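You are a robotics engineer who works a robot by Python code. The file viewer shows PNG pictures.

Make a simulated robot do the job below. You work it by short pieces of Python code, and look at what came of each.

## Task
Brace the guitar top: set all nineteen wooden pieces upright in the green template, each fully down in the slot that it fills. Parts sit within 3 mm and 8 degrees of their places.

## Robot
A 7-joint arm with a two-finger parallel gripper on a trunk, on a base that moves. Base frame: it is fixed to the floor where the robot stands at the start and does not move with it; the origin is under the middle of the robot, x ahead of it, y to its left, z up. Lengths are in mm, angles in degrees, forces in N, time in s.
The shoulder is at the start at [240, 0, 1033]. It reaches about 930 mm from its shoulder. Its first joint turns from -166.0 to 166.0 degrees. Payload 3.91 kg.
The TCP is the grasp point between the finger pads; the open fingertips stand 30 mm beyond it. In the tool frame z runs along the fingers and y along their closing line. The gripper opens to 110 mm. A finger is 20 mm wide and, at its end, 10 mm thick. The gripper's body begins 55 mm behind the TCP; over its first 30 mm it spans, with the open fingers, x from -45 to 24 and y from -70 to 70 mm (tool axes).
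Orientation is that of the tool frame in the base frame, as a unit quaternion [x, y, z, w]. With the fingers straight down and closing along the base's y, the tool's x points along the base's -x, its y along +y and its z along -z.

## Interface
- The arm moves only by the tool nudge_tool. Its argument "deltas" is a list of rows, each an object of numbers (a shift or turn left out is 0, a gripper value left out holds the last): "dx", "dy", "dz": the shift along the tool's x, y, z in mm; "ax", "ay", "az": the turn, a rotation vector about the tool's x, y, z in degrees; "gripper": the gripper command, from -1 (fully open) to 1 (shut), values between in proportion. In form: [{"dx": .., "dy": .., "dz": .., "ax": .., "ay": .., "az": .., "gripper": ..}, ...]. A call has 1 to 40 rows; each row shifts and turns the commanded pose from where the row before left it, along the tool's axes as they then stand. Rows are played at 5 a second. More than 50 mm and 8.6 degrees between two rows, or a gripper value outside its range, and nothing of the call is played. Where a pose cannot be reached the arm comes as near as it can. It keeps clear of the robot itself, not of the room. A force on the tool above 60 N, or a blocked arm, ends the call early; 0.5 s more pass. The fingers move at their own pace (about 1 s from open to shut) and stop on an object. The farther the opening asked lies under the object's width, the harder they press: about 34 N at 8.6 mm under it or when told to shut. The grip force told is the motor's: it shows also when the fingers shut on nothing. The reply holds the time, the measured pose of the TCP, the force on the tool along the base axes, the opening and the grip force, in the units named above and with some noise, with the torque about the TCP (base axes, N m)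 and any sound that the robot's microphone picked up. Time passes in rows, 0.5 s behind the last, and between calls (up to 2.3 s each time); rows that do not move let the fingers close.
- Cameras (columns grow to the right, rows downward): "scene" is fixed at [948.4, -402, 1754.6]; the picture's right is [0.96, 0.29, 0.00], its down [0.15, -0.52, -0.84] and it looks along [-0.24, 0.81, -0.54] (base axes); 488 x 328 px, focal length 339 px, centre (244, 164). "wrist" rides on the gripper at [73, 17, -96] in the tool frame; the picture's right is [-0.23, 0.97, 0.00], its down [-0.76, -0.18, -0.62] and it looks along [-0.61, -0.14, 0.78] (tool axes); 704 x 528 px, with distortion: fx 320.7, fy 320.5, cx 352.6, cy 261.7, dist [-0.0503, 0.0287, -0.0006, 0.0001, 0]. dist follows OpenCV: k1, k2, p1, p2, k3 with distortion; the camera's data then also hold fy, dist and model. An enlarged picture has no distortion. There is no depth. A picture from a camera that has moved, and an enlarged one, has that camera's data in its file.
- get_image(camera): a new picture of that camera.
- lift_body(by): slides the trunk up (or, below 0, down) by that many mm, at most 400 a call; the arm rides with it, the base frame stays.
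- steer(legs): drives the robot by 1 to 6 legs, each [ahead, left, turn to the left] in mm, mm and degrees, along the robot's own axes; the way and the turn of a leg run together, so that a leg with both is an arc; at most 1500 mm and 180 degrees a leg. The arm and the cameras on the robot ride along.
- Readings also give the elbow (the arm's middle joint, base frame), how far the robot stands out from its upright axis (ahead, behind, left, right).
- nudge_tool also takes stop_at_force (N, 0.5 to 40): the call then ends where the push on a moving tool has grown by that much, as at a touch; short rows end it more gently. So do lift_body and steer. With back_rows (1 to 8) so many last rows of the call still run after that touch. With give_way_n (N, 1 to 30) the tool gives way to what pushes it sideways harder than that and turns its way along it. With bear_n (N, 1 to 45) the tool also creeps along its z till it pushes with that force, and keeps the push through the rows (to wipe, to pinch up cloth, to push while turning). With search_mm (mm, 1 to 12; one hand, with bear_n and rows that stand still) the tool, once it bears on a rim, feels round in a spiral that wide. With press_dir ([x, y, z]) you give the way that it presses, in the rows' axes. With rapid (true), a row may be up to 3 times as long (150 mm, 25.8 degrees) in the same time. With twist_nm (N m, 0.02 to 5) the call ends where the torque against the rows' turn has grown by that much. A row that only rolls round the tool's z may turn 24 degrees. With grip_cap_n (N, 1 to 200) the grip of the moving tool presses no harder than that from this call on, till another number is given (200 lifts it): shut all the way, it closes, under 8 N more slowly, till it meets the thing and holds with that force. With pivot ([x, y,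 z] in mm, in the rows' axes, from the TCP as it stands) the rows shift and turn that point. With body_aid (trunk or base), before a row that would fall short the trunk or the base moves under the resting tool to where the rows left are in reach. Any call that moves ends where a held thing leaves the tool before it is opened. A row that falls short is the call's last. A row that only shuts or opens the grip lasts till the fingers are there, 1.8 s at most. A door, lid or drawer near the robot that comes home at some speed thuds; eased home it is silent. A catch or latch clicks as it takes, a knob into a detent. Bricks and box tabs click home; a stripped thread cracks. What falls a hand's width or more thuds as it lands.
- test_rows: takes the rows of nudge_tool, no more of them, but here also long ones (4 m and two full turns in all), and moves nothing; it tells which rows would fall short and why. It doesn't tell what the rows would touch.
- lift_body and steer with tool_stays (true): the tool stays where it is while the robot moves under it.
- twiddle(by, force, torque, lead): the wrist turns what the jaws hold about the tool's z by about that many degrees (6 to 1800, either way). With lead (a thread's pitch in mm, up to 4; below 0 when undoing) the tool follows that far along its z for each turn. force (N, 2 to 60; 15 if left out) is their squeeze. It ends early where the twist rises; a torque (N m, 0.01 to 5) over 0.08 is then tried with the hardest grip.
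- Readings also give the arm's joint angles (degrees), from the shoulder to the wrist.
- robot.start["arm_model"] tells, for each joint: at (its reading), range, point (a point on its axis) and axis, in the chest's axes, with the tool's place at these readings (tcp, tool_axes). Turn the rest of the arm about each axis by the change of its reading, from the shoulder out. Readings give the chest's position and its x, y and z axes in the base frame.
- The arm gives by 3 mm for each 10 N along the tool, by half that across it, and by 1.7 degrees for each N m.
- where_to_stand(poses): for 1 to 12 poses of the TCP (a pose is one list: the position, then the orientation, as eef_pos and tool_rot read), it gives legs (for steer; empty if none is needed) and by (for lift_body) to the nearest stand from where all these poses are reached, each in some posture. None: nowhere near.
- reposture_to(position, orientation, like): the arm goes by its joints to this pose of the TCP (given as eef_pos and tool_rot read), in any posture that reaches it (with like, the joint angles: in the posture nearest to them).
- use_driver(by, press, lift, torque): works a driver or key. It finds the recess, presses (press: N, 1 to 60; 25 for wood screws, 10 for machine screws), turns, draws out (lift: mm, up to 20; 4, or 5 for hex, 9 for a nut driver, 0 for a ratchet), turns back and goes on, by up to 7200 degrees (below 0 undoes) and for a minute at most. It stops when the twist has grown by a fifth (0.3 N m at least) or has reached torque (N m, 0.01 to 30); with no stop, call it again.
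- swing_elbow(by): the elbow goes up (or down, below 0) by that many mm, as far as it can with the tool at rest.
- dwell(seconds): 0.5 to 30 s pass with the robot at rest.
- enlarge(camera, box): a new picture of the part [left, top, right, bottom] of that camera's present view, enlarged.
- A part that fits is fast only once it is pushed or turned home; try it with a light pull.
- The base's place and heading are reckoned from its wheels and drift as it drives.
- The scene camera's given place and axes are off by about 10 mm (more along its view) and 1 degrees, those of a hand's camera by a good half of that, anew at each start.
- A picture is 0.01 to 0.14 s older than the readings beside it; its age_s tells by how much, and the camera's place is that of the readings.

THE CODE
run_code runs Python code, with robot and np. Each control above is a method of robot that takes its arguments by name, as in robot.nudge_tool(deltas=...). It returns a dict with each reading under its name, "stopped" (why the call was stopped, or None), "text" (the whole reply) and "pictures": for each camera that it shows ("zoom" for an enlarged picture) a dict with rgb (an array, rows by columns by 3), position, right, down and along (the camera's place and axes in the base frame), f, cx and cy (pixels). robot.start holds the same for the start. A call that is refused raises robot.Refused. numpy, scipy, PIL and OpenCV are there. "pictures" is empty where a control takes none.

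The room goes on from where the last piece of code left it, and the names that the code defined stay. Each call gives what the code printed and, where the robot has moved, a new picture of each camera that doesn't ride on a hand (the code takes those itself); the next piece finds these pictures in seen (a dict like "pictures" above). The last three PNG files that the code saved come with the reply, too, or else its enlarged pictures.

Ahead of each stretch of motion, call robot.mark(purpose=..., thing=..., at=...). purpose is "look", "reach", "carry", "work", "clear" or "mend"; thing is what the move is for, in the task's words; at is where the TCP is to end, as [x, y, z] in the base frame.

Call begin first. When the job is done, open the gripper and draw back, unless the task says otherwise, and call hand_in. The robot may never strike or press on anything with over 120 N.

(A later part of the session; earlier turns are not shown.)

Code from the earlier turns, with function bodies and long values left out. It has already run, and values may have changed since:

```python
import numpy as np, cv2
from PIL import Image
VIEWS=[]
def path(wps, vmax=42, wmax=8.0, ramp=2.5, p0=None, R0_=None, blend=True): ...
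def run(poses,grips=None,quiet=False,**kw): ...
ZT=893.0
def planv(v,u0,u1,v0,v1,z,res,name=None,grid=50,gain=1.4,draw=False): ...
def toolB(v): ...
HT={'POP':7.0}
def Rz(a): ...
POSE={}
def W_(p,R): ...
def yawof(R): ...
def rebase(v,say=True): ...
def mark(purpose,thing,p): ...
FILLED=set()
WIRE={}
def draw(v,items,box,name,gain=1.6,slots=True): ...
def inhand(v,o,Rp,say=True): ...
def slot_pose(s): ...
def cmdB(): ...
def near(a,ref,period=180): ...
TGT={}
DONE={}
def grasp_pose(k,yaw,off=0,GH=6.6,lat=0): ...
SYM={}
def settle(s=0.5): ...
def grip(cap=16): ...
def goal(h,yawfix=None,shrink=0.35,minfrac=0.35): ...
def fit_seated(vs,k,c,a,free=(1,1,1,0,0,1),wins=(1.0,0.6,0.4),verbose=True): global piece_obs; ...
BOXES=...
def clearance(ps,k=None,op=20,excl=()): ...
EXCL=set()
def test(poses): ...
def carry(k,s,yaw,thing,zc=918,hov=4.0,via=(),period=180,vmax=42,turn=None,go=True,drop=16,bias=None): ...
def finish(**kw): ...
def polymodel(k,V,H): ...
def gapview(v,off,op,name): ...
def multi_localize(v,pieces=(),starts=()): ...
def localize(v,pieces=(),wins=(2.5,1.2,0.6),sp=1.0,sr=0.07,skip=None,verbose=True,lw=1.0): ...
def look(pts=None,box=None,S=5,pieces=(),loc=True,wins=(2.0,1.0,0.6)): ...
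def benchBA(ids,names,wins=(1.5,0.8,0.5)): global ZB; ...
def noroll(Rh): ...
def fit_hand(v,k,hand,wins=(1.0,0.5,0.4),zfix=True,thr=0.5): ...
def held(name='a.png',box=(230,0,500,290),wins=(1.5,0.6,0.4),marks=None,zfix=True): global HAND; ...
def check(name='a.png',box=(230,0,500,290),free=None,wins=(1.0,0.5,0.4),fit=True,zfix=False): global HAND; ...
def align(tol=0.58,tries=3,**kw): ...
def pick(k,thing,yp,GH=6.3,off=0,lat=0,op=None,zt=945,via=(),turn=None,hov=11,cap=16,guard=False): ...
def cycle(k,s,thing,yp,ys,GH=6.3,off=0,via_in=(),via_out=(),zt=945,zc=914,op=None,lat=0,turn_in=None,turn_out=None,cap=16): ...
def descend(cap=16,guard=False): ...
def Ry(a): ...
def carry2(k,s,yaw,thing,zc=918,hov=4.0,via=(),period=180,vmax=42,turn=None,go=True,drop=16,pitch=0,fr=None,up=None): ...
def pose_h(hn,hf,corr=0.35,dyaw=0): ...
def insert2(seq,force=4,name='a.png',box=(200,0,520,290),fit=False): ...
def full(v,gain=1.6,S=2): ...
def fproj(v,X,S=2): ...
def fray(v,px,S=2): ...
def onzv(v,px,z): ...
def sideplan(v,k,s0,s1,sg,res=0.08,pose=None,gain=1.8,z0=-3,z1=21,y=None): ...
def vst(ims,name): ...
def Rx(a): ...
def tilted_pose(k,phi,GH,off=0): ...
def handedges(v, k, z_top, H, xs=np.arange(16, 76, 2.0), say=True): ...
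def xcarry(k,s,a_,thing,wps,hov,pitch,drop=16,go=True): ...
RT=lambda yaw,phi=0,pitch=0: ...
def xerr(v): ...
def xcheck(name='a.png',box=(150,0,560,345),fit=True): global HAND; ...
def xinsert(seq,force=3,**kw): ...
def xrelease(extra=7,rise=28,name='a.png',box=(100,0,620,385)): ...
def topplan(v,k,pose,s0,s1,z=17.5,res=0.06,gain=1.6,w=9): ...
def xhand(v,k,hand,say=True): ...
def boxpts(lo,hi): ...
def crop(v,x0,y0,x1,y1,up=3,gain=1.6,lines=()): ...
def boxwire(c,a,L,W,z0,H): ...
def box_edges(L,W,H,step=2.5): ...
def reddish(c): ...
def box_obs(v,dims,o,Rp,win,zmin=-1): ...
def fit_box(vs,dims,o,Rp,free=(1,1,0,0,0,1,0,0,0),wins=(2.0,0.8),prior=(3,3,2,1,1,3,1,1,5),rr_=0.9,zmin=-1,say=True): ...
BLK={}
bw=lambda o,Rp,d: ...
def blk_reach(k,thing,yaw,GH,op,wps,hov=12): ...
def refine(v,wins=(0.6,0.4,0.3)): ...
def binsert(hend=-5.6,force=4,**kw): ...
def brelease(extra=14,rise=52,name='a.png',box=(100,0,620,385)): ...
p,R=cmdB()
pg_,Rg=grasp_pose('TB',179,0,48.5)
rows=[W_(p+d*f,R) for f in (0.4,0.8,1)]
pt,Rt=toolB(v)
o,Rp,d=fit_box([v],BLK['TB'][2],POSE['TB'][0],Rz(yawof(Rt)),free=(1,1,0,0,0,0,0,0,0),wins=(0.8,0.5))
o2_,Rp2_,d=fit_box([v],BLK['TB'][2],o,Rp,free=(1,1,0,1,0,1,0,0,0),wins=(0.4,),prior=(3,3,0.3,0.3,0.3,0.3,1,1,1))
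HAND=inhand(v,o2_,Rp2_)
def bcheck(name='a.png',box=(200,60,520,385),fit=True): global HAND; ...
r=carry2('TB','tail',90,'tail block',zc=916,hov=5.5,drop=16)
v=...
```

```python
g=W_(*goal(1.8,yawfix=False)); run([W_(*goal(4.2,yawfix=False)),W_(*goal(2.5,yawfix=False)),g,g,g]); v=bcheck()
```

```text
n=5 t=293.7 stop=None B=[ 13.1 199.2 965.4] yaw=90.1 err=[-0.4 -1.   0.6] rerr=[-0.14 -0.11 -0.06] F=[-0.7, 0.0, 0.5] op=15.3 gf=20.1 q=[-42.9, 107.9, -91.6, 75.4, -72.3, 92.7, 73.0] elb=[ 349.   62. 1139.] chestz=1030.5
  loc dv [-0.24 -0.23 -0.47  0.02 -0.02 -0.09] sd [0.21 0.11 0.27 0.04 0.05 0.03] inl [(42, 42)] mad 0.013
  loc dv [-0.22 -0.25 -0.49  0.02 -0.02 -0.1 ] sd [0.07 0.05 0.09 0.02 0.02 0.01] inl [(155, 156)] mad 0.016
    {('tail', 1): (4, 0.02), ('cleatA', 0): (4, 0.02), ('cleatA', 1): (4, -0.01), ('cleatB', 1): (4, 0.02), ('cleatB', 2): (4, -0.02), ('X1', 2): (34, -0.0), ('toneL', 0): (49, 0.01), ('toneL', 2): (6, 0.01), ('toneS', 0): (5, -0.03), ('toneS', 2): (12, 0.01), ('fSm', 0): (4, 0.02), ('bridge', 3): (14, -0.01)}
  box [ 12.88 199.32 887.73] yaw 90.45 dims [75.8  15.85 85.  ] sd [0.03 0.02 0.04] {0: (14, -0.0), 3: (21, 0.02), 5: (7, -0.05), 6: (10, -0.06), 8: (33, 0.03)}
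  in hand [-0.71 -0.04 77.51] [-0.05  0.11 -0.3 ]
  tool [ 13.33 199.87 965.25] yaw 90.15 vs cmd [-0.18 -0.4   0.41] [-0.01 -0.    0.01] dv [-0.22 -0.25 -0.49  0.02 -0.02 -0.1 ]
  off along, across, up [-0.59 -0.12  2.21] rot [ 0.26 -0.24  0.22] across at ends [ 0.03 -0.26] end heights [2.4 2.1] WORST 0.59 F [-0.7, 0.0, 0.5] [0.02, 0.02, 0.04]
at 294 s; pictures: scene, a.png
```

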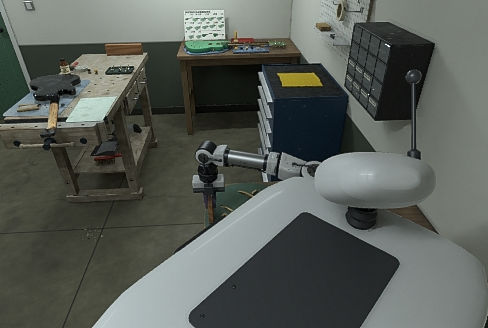

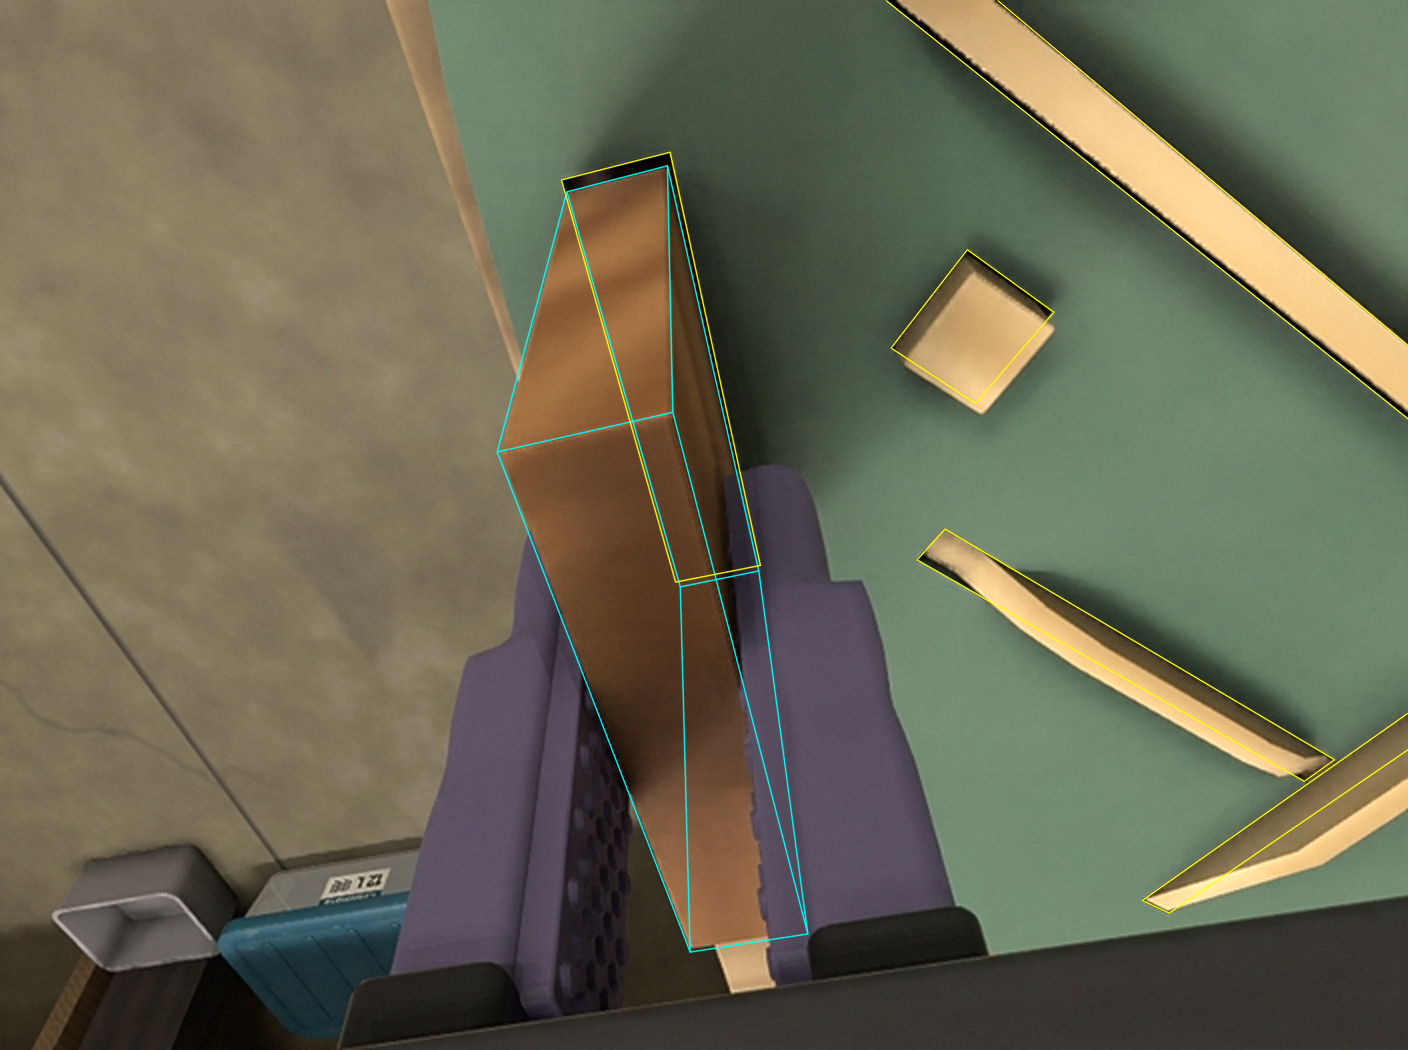

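```python
v=binsert(hend=-5.5,fit=False)
```

```text
n=6 t=295.1 stop=None B=[ 12.6 199.9 957.6] yaw=90.1 err=[-0.7 -0.2  0.1] rerr=[-0.22 -0.04 -0.07] F=[-0.8, 0.8, 2.2] op=15.3 gf=20.9 q=[-42.8, 107.4, -92.0, 75.8, -72.6, 92.1, 73.2] elb=[ 348.   67. 1136.] chestz=1030.6
  loc dv [ 0.12 -0.83  0.32 -0.02  0.    0.03] sd [0.21 0.11 0.27 0.05 0.05 0.03] inl [(40, 40)] mad 0.010
  loc dv [ 0.09 -0.84  0.22 -0.04 -0.01  0.02] sd [0.07 0.05 0.09 0.02 0.02 0.01] inl [(156, 157)] mad 0.015
    {('tail', 1): (4, 0.02), ('cleatA', 0): (4, 0.01), ('cleatA', 1): (4, -0.01), ('cleatB', 1): (4, 0.03), ('cleatB', 2): (4, -0.03), ('X1', 2): (33, -0.01), ('toneL', 0): (49, 0.01), ('toneL', 2): (6, 0.01), ('toneS', 0): (5, -0.02), ('toneS', 2): (17, 0.01), ('fSm', 0): (4, 0.01), ('bridge', 3): (11, -0.01)}
  tool [ 13.84 200.12 958.37] yaw 90.13 vs cmd [0.56 0.01 0.84] [-0.09  0.02 -0.02] dv [ 0.09 -0.84  0.22 -0.04 -0.01  0.02]
  off along, across, up [-0.45 -0.6  -4.66] rot [ 0.28 -0.15  0.19] across at ends [-0.47 -0.73] end heights [-4.6 -4.8] WORST 0.73 F [-0.8, 0.8, 2.2] [-0.04, 0.01, -0.04]
at 295 s; pictures: scene, a.png
```

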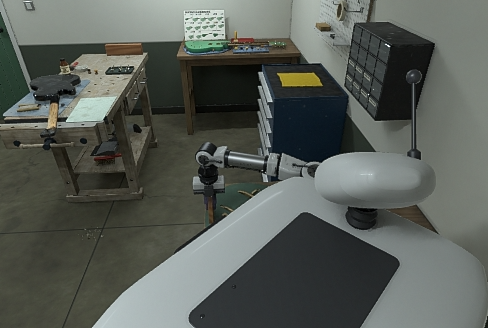

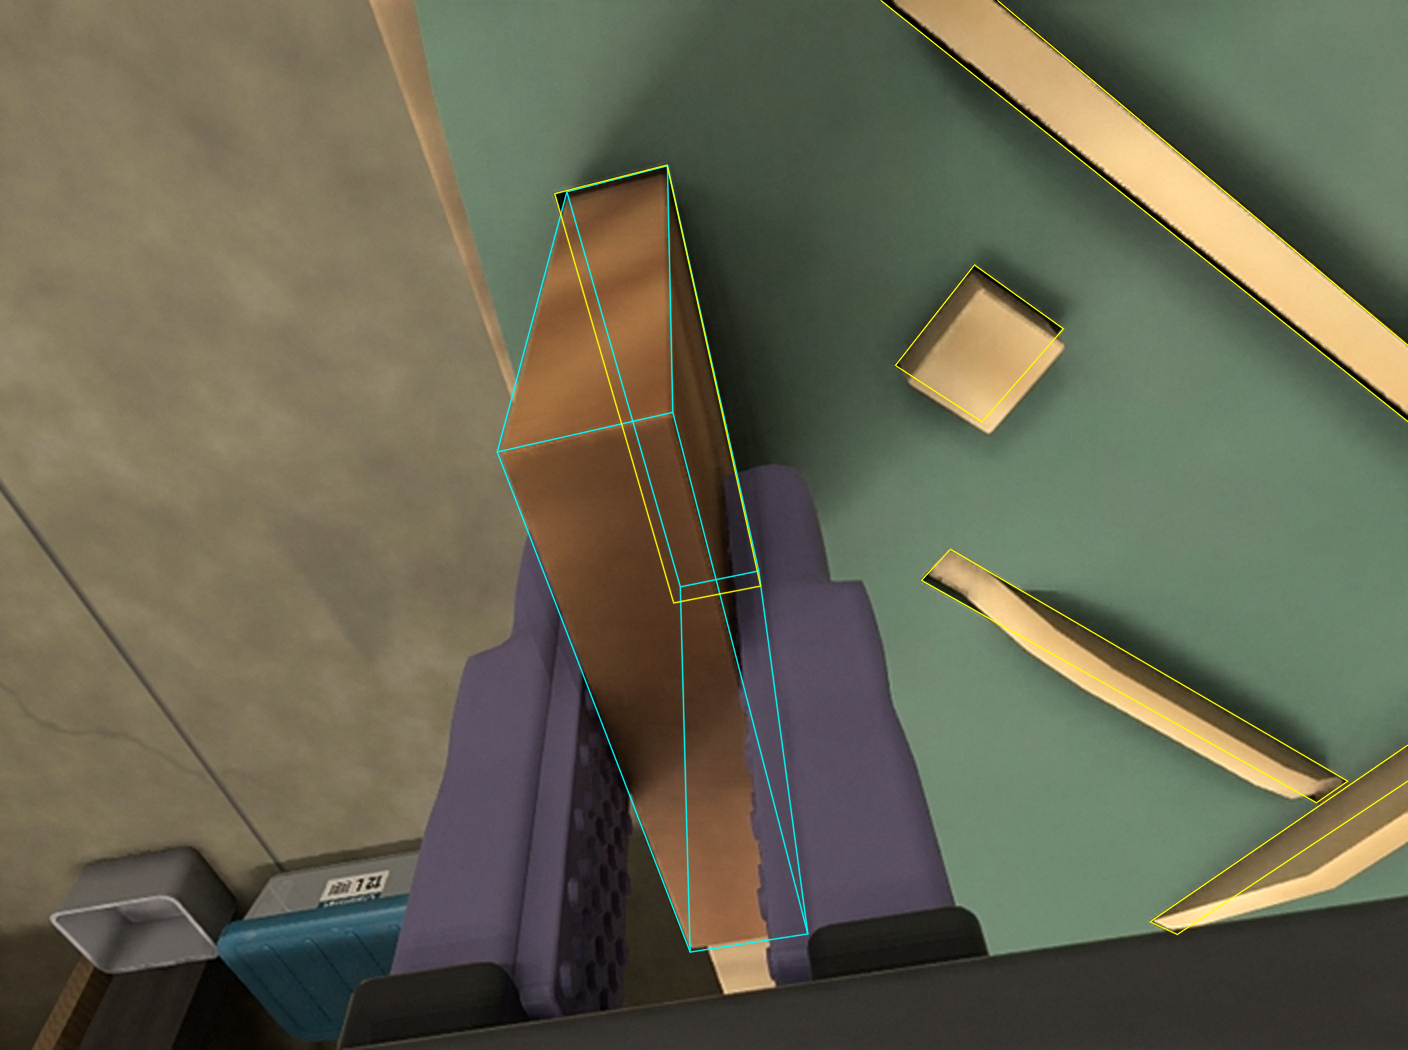

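```python
v=brelease(extra=15,rise=54)
BOXES['TB']=(np.array([4.,161,860]),np.array([22.,239,967])); EXCL.clear()
```

```text
n=5 t=296.9 stop=None B=[  11.2  200.6 1010.6] yaw=90.1 err=[-2.7  0.5 -1.8] rerr=[-0.14 -0.03 -0.05] F=[0.0, 1.0, 0.3] op=30.5 gf=0.0 q=[-44.3, 111.0, -89.7, 71.1, -70.0, 96.7, 71.3] elb=[ 340.   55. 1157.] chestz=1030.5
  loc dv [ 0.64 -0.88 -0.63  0.03 -0.04 -0.  ] sd [0.25 0.15 0.28 0.05 0.05 0.03] inl [(51, 52)] mad 0.009
  loc dv [ 0.8  -0.99 -0.51  0.06 -0.01 -0.01] sd [0.07 0.06 0.1  0.02 0.02 0.01] inl [(194, 196)] mad 0.014
    {('tail', 1): (4, 0.01), ('cleatA', 0): (4, 0.01), ('cleatA', 1): (4, -0.02), ('cleatB', 1): (4, 0.01), ('cleatB', 2): (4, -0.0), ('X1', 2): (43, 0.0), ('toneL', 0): (49, 0.02), ('toneL', 2): (6, 0.01), ('toneS', 0): (5, -0.04), ('toneS', 2): (11, 0.03), ('fSm', 0): (4, -0.03), ('fSm', 2): (3, 0.02), ('fSl', 2): (17, -0.01), ('bridge', 3): (23, -0.01)}
  tool [  11.81  200.9  1011.14] yaw 90.16 vs cmd [-2.03  0.78 -1.23] [0.01 0.02 0.03] dv [ 0.8  -0.99 -0.51  0.06 -0.01 -0.01]
  box [ 13.36 199.61 881.05] yaw 90.33 dims [75.8  15.85 85.  ] sd [0.13 0.04 0.17 0.05] {0: (29, 0.01), 5: (10, -0.02), 8: (31, -0.0), 11: (31, 0.01)}
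  vs slot [-0.3  -0.6  -0.13] 0.1
at 297 s; pictures: scene, a.png
```

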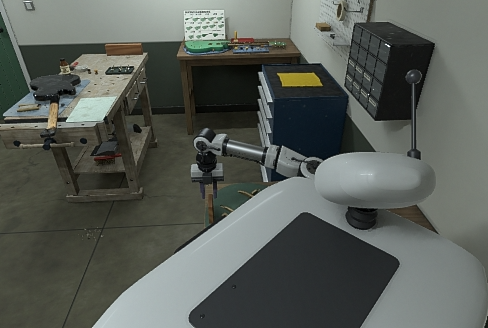

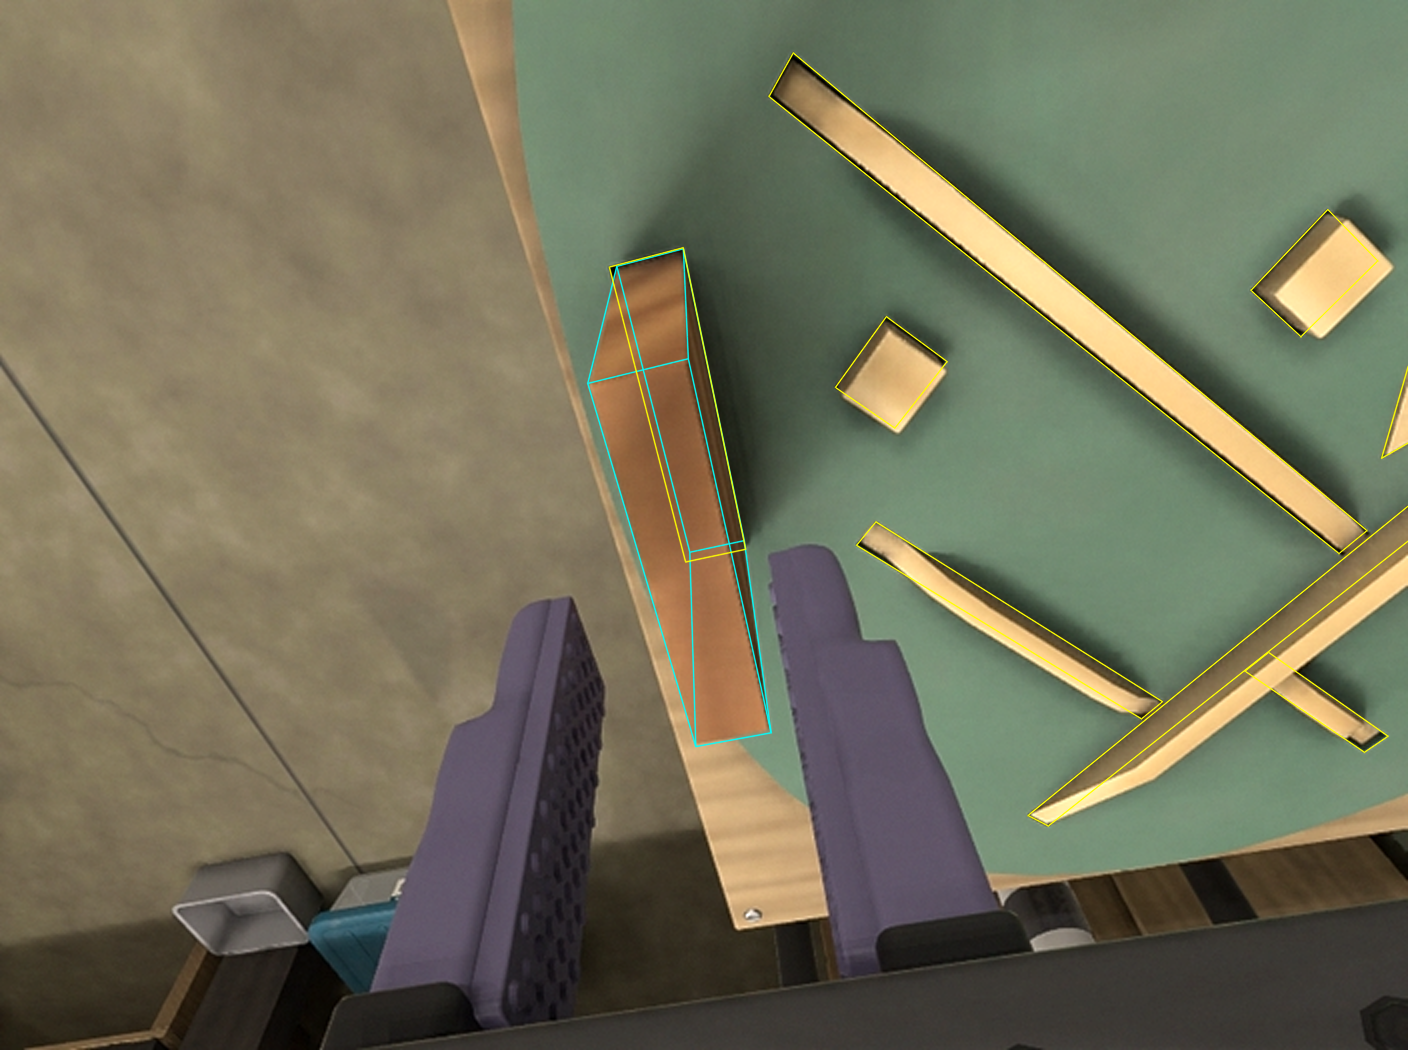

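```python
p,R=cmdB(); pe=np.array([200.,315,1130])
ps=path([W_(p+[8,5,25],R),W_(pe,RT(90))]); tx=test(ps); print(tx)
if 'every row' in tx:
    mark('clear','guitar top',pe); r=run(ps,grips=[-1.0]*len(ps)); settle()
    FILLED_=set(FILLED); FILLED.clear(); v=look(); refine(v); FILLED.update(FILLED_); rebase(v); OV=v
    Image.fromarray(full(v,gain=1.5)).save('a.png')
    planv(v,-15,525,-5,405,ZT,0.38,'b.png',grid=0,gain=1.5,draw=True)
```

```text
clearance {'TB': 15.1, 'NB': 293.0, 'wall': 584.0, 'cab': 416.8}
every row is in reach
n=9 t=299.1 stop=None B=[ 200.2  314.1 1129.2] yaw=90.1 err=[ 0.2 -0.9 -0.8] rerr=[-0.19  0.13  0.08] F=[0.3, 0.4, 1.0] op=110.1 gf=0.2 q=[-34.8, 117.6, -87.3, 46.6, -70.7, 110.4, 40.3] elb=[ 390.   39. 1199.] chestz=1030.5
  loc dv [ 0.31 -1.5   0.73  0.04  0.   -0.01] sd [0.07 0.06 0.05 0.01 0.01 0.  ] inl [(423, 437)] mad 0.038
  loc dv [ 0.33 -1.48  0.73  0.04  0.01 -0.01] sd [0.07 0.06 0.05 0.01 0.01 0.  ] inl [(414, 424)] mad 0.036
    {('tail', 1): (4, 0.05), ('cleatA', 0): (4, 0.01), ('cleatB', 1): (4, 0.0), ('X1', 2): (82, -0.0), ('X2', 0): (34, 0.03), ('shN', 1): (3, -0.13), ('shN', 2): (14, -0.01), ('shN', 3): (3, -0.07), ('trans', 1): (3, -0.04), ('trans', 2): (41, -0.06), ('pop', 1): (4, -0.04), ('neck', 1): (3, 0.02), ('neck', 2): (14, 0.06), ('toneL', 0): (5, -0.09), ('toneL', 2): (34, -0.07), ('toneS', 0): (5, -0.11), ('toneS', 2): (7, 0.04), ('fSm', 2): (3, 0.04), ('fSl', 2): (3, -0.02), ('fSs', 0): (3, -0.07), ('fSs', 2): (9, 0.04), ('fNs', 0): (11, 0.05), ('fNs', 2): (3, -0.06), ('fNl', 0): (11, -0.3), ('fNl', 2): (4, -0.0), ('fNm', 0): (16, 0.03), ('fNm', 2): (5, 0.02), ('bridge', 1): (16, -0.0), ('bridge', 2): (10, 0.04), ('bridge', 3): (25, 0.01)}
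  tool [ 201.05  314.29 1130.94] yaw 90.11 vs cmd [ 1.05 -0.71  0.94] [0.02 0.11 0.11] dv [ 0.33 -1.48  0.73  0.04  0.01 -0.01]
at 300 s; pictures: scene, a.png, b.png
```

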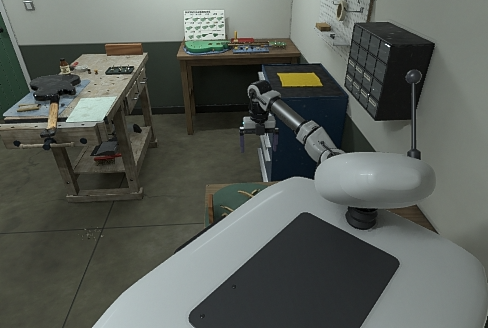

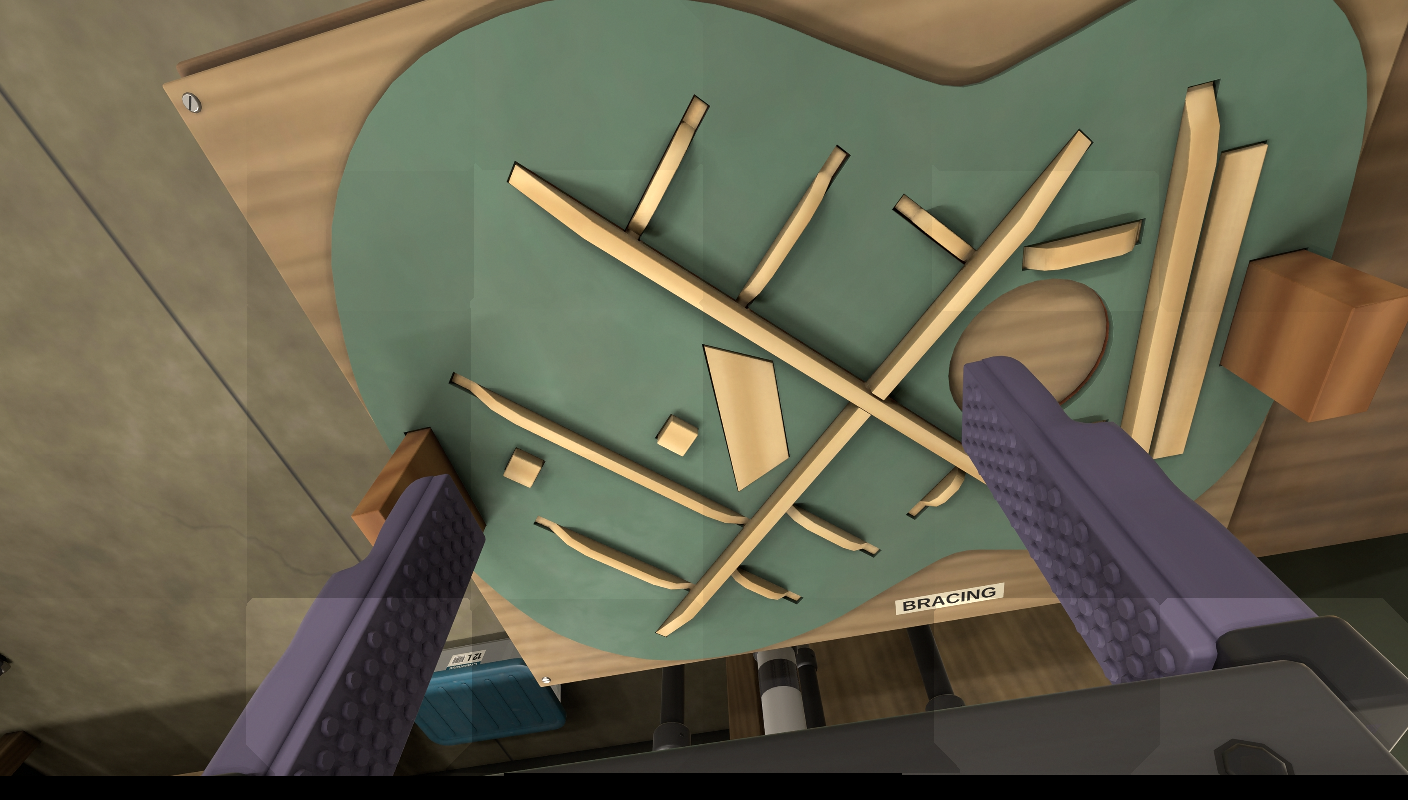

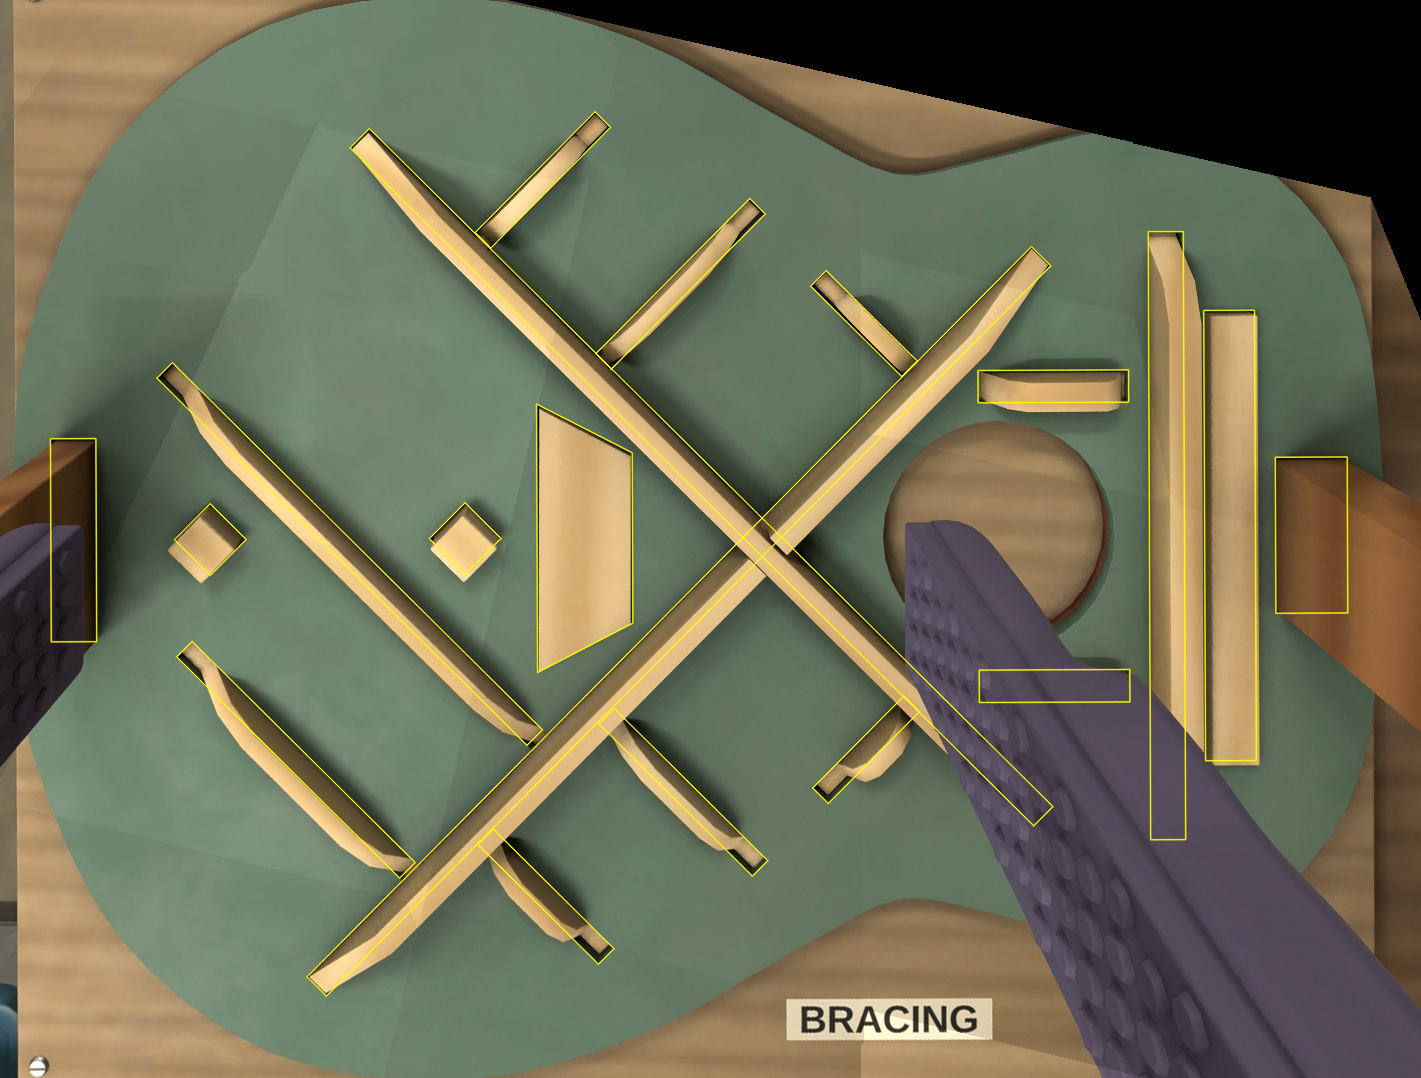

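```python
for i in range(105,len(VIEWS)):
    p,R=toolB(VIEWS[i]); print(i,p.round().tolist(),round(yawof(R)),VIEWS[i].get('score'),end=' | ')
print()
tp=[toolB(w)[0] for w in VIEWS]
iX1=[i for i in range(105,len(VIEWS)) if np.linalg.norm(tp[i]-[242.35,169.16,947.71])<1][0]; iX2=[i for i in range(105,len(VIEWS)) if np.linalg.norm(tp[i]-[250.25,224.34,947.69])<1][0]
keep=[];last=None
for i in range(105,len(VIEWS)):
    if tp[i][0]<540 and (last is None or np.linalg.norm(tp[i]-tp[last])>20): keep.append(i); last=i
print(iX1,iX2,keep)
import io,contextlib
FINAL={}
for k,(s,o0,R0) in DONE.items():
    if k in BLK: continue
    c,a=slot_pose(s) if s!='bridge' else (o0[:2],yawof(R0)); a=near(a,yawof(R0),SYM.get(k,180))
    ids=[i for i in keep if i>=(iX1 if k=='X1' else iX2 if k=='X2' else 0)]
    if k=='X1' and iX1 not in ids: ids.append(iX1)
    if k=='X2' and iX2 not in ids: ids.append(iX2)
    buf=io.StringIO()
    with contextlib.redirect_stdout(buf): o,Rp=fit_seated([VIEWS[i] for i in ids],k,c,a,free=(1,1,1,0,1,1),wins=(0.9,0.6,0.4))
    FINAL[k]=(o,Rp); ls=buf.getvalue().strip().split('\n'); print(ls[-1],'|',ls[0].split('inl')[1])
```

```text
105 [427.0, 243.0, 948.0] 90 232.0 | 106 [782.0, 217.0, 910.0] 90 125.60000000000001 | 107 [785.0, 216.0, 900.0] 90 54.6 | 108 [242.0, 169.0, 931.0] -135 320.0 | 109 [242.0, 169.0, 930.0] -135 315.0 | 110 [242.0, 170.0, 930.0] -135 311.0 | 111 [242.0, 169.0, 927.0] -135 312.0 | 112 [243.0, 169.0, 920.0] -135 298.0 | 113 [243.0, 169.0, 920.0] -135 295.0 | 114 [242.0, 169.0, 948.0] -135 337.0 | 115 [708.0, 221.0, 913.0] 92 76.2 | 116 [709.0, 221.0, 898.0] 92 None | 117 [709.0, 221.0, 898.0] 92 None | 118 [250.0, 226.0, 936.0] 134 272.0 | 119 [250.0, 225.0, 930.0] 135 261.0 | 120 [251.0, 225.0, 928.0] 135 243.0 | 121 [250.0, 224.0, 928.0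] 135 250.0 | 122 [251.0, 224.0, 919.0] 135 232.0 | 123 [250.0, 224.0, 948.0] 135 286.0 | 124 [414.0, 379.0, 955.0] -175 126.0 | 125 [413.0, 381.0, 942.0] -175 124.0 | 126 [483.0, 204.0, 953.0] 90 47.0 | 127 [483.0, 202.0, 951.0] 90 56.0 | 128 [483.0, 202.0, 944.0] 90 50.0 | 129 [484.0, 202.0, 996.0] 90 190.0 | 130 [315.0, 16.0, 969.0] 179 112.0 | 131 [314.0, 16.0, 955.0] 179 103.0 | 132 [14.0, 200.0, 969.0] 90 158.0 | 133 [13.0, 200.0, 965.0] 90 154.0 | 134 [14.0, 200.0, 958.0] 90 156.0 | 135 [12.0, 201.0, 1011.0] 90 193.0 | 136 [201.0, 314.0, 1131.0] 90 378.0 | 
114 123 [105, 108, 118, 124, 126, 129, 130, 132, 135, 136]
  seated S1 : along, across, above floor [-0.38  0.56 -0.1 ] rot [-0.   -0.23 -0.01] |  [(194, 196, -0.05), (134, 147, -0.06), (21, 21, 0.04), (15, 16, 0.0)] 
  seated POP : along, across, above floor [-0.38  0.2   0.13] rot [ 0.   -0.13  0.13] |  [(213, 291, -0.05), (451, 518, -0.03), (41, 45, -0.01), (31, 32, -0.05)] 
  seated F4 : along, across, above floor [-0.63 -0.38 -0.02] rot [-0.   -0.    0.01] |  [(293, 296, -0.04), (244, 277, -0.07), (10, 10, 0.07), (30, 30, 0.01)] 
  seated F5 : along, across, above floor [-0.07  0.11 -0.04] rot [0.   0.29 0.15] |  [(93, 103, -0.04), (125, 133, -0.01), (30, 30, 0.01), (0, 10, 0.39)] 
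  seated F1 : along, across, above floor [-0.09  0.56 -0.01] rot [0.   0.04 0.05] |  [(128, 129, -0.03), (138, 149, -0.01), (20, 20, -0.01), (0, 0, None)] 
  seated F2 : along, across, above floor [-0.03 -0.07  0.  ] rot [ 0.   -0.05  0.17] |  [(41, 41, -0.04), (59, 72, -0.02), (8, 8, 0.03), (0, 0, None)] 
  seated T2 : along, across, above floor [0.4  0.21 0.05] rot [ 0.   -0.12 -0.22] |  [(281, 281, -0.07), (218, 232, -0.09), (0, 0, None), (0, 0, None)] 
  seated C2 : along, across, above floor [0.67 0.33 0.16] rot [-0.   -2.3   0.72] |  [(27, 28, -0.07), (22, 22, -0.13), (16, 20, -0.02), (30, 30, -0.0)] 
  seated BP : along, across, above floor [ 0.14 -0.01 -0.18] rot [ 0.   -0.11  0.05] |  [(294, 294, -0.07), (203, 213, -0.07), (86, 87, -0.09), (115, 115, -0.06)] 
  seated F3 : along, across, above floor [-0.3  -0.33 -0.28] rot [-0.   -0.37 -0.58] |  [(92, 102, -0.03), (43, 75, -0.16), (15, 15, -0.14), (0, 0, None)] 
  seated S2 : along, across, above floor [ 0.16 -0.58 -0.1 ] rot [-0.    0.58  0.11] |  [(112, 118, -0.04), (114, 128, -0.04), (12, 14, -0.21), (0, 1, 0.37)] 
  seated F6 : along, across, above floor [ 0.08 -0.5  -0.  ] rot [-0.   -0.03  0.06] |  [(159, 159, -0.05), (122, 130, -0.09), (0, 0, None), (34, 34, 0.02)] 
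  seated C1 : along, across, above floor [-0.2  -0.31 -0.01] rot [-0.   -1.12  0.58] |  [(42, 56, -0.15), (49, 54, -0.05), (38, 50, -0.1), (56, 60, -0.03)] 
  seated T1 : along, across, above floor [-0.32 -0.17  0.12] rot [ 0.   -0.09  0.09] |  [(274, 274, -0.06), (527, 541, -0.01), (0, 0, None), (0, 0, None)] 
  seated TR : along, across, above floor [-0.16  0.48  0.14] rot [ 0.   -0.01  0.09] |  [(689, 694, -0.04), (411, 511, -0.04), (0, 0, None), (6, 7, 0.02)] 
  seated X1 : along, across, above floor [ 0.14 -0.15 -0.16] rot [0.   0.01 0.01] |  [(1281, 1282, -0.04), (1087, 1113, -0.03), (26, 30, 0.1), (5, 15, 0.37)] 
  seated X2 : along, across, above floor [-0.23  0.61 -0.2 ] rot [-0.    0.03  0.03] |  [(618, 618, -0.06), (532, 550, -0.08), (10, 10, 0.12), (10, 10, 0.14)]
at 300 s; pictures: none, as the robot has not moved
```

Request:
hand_in()

```text
Handed in.
```

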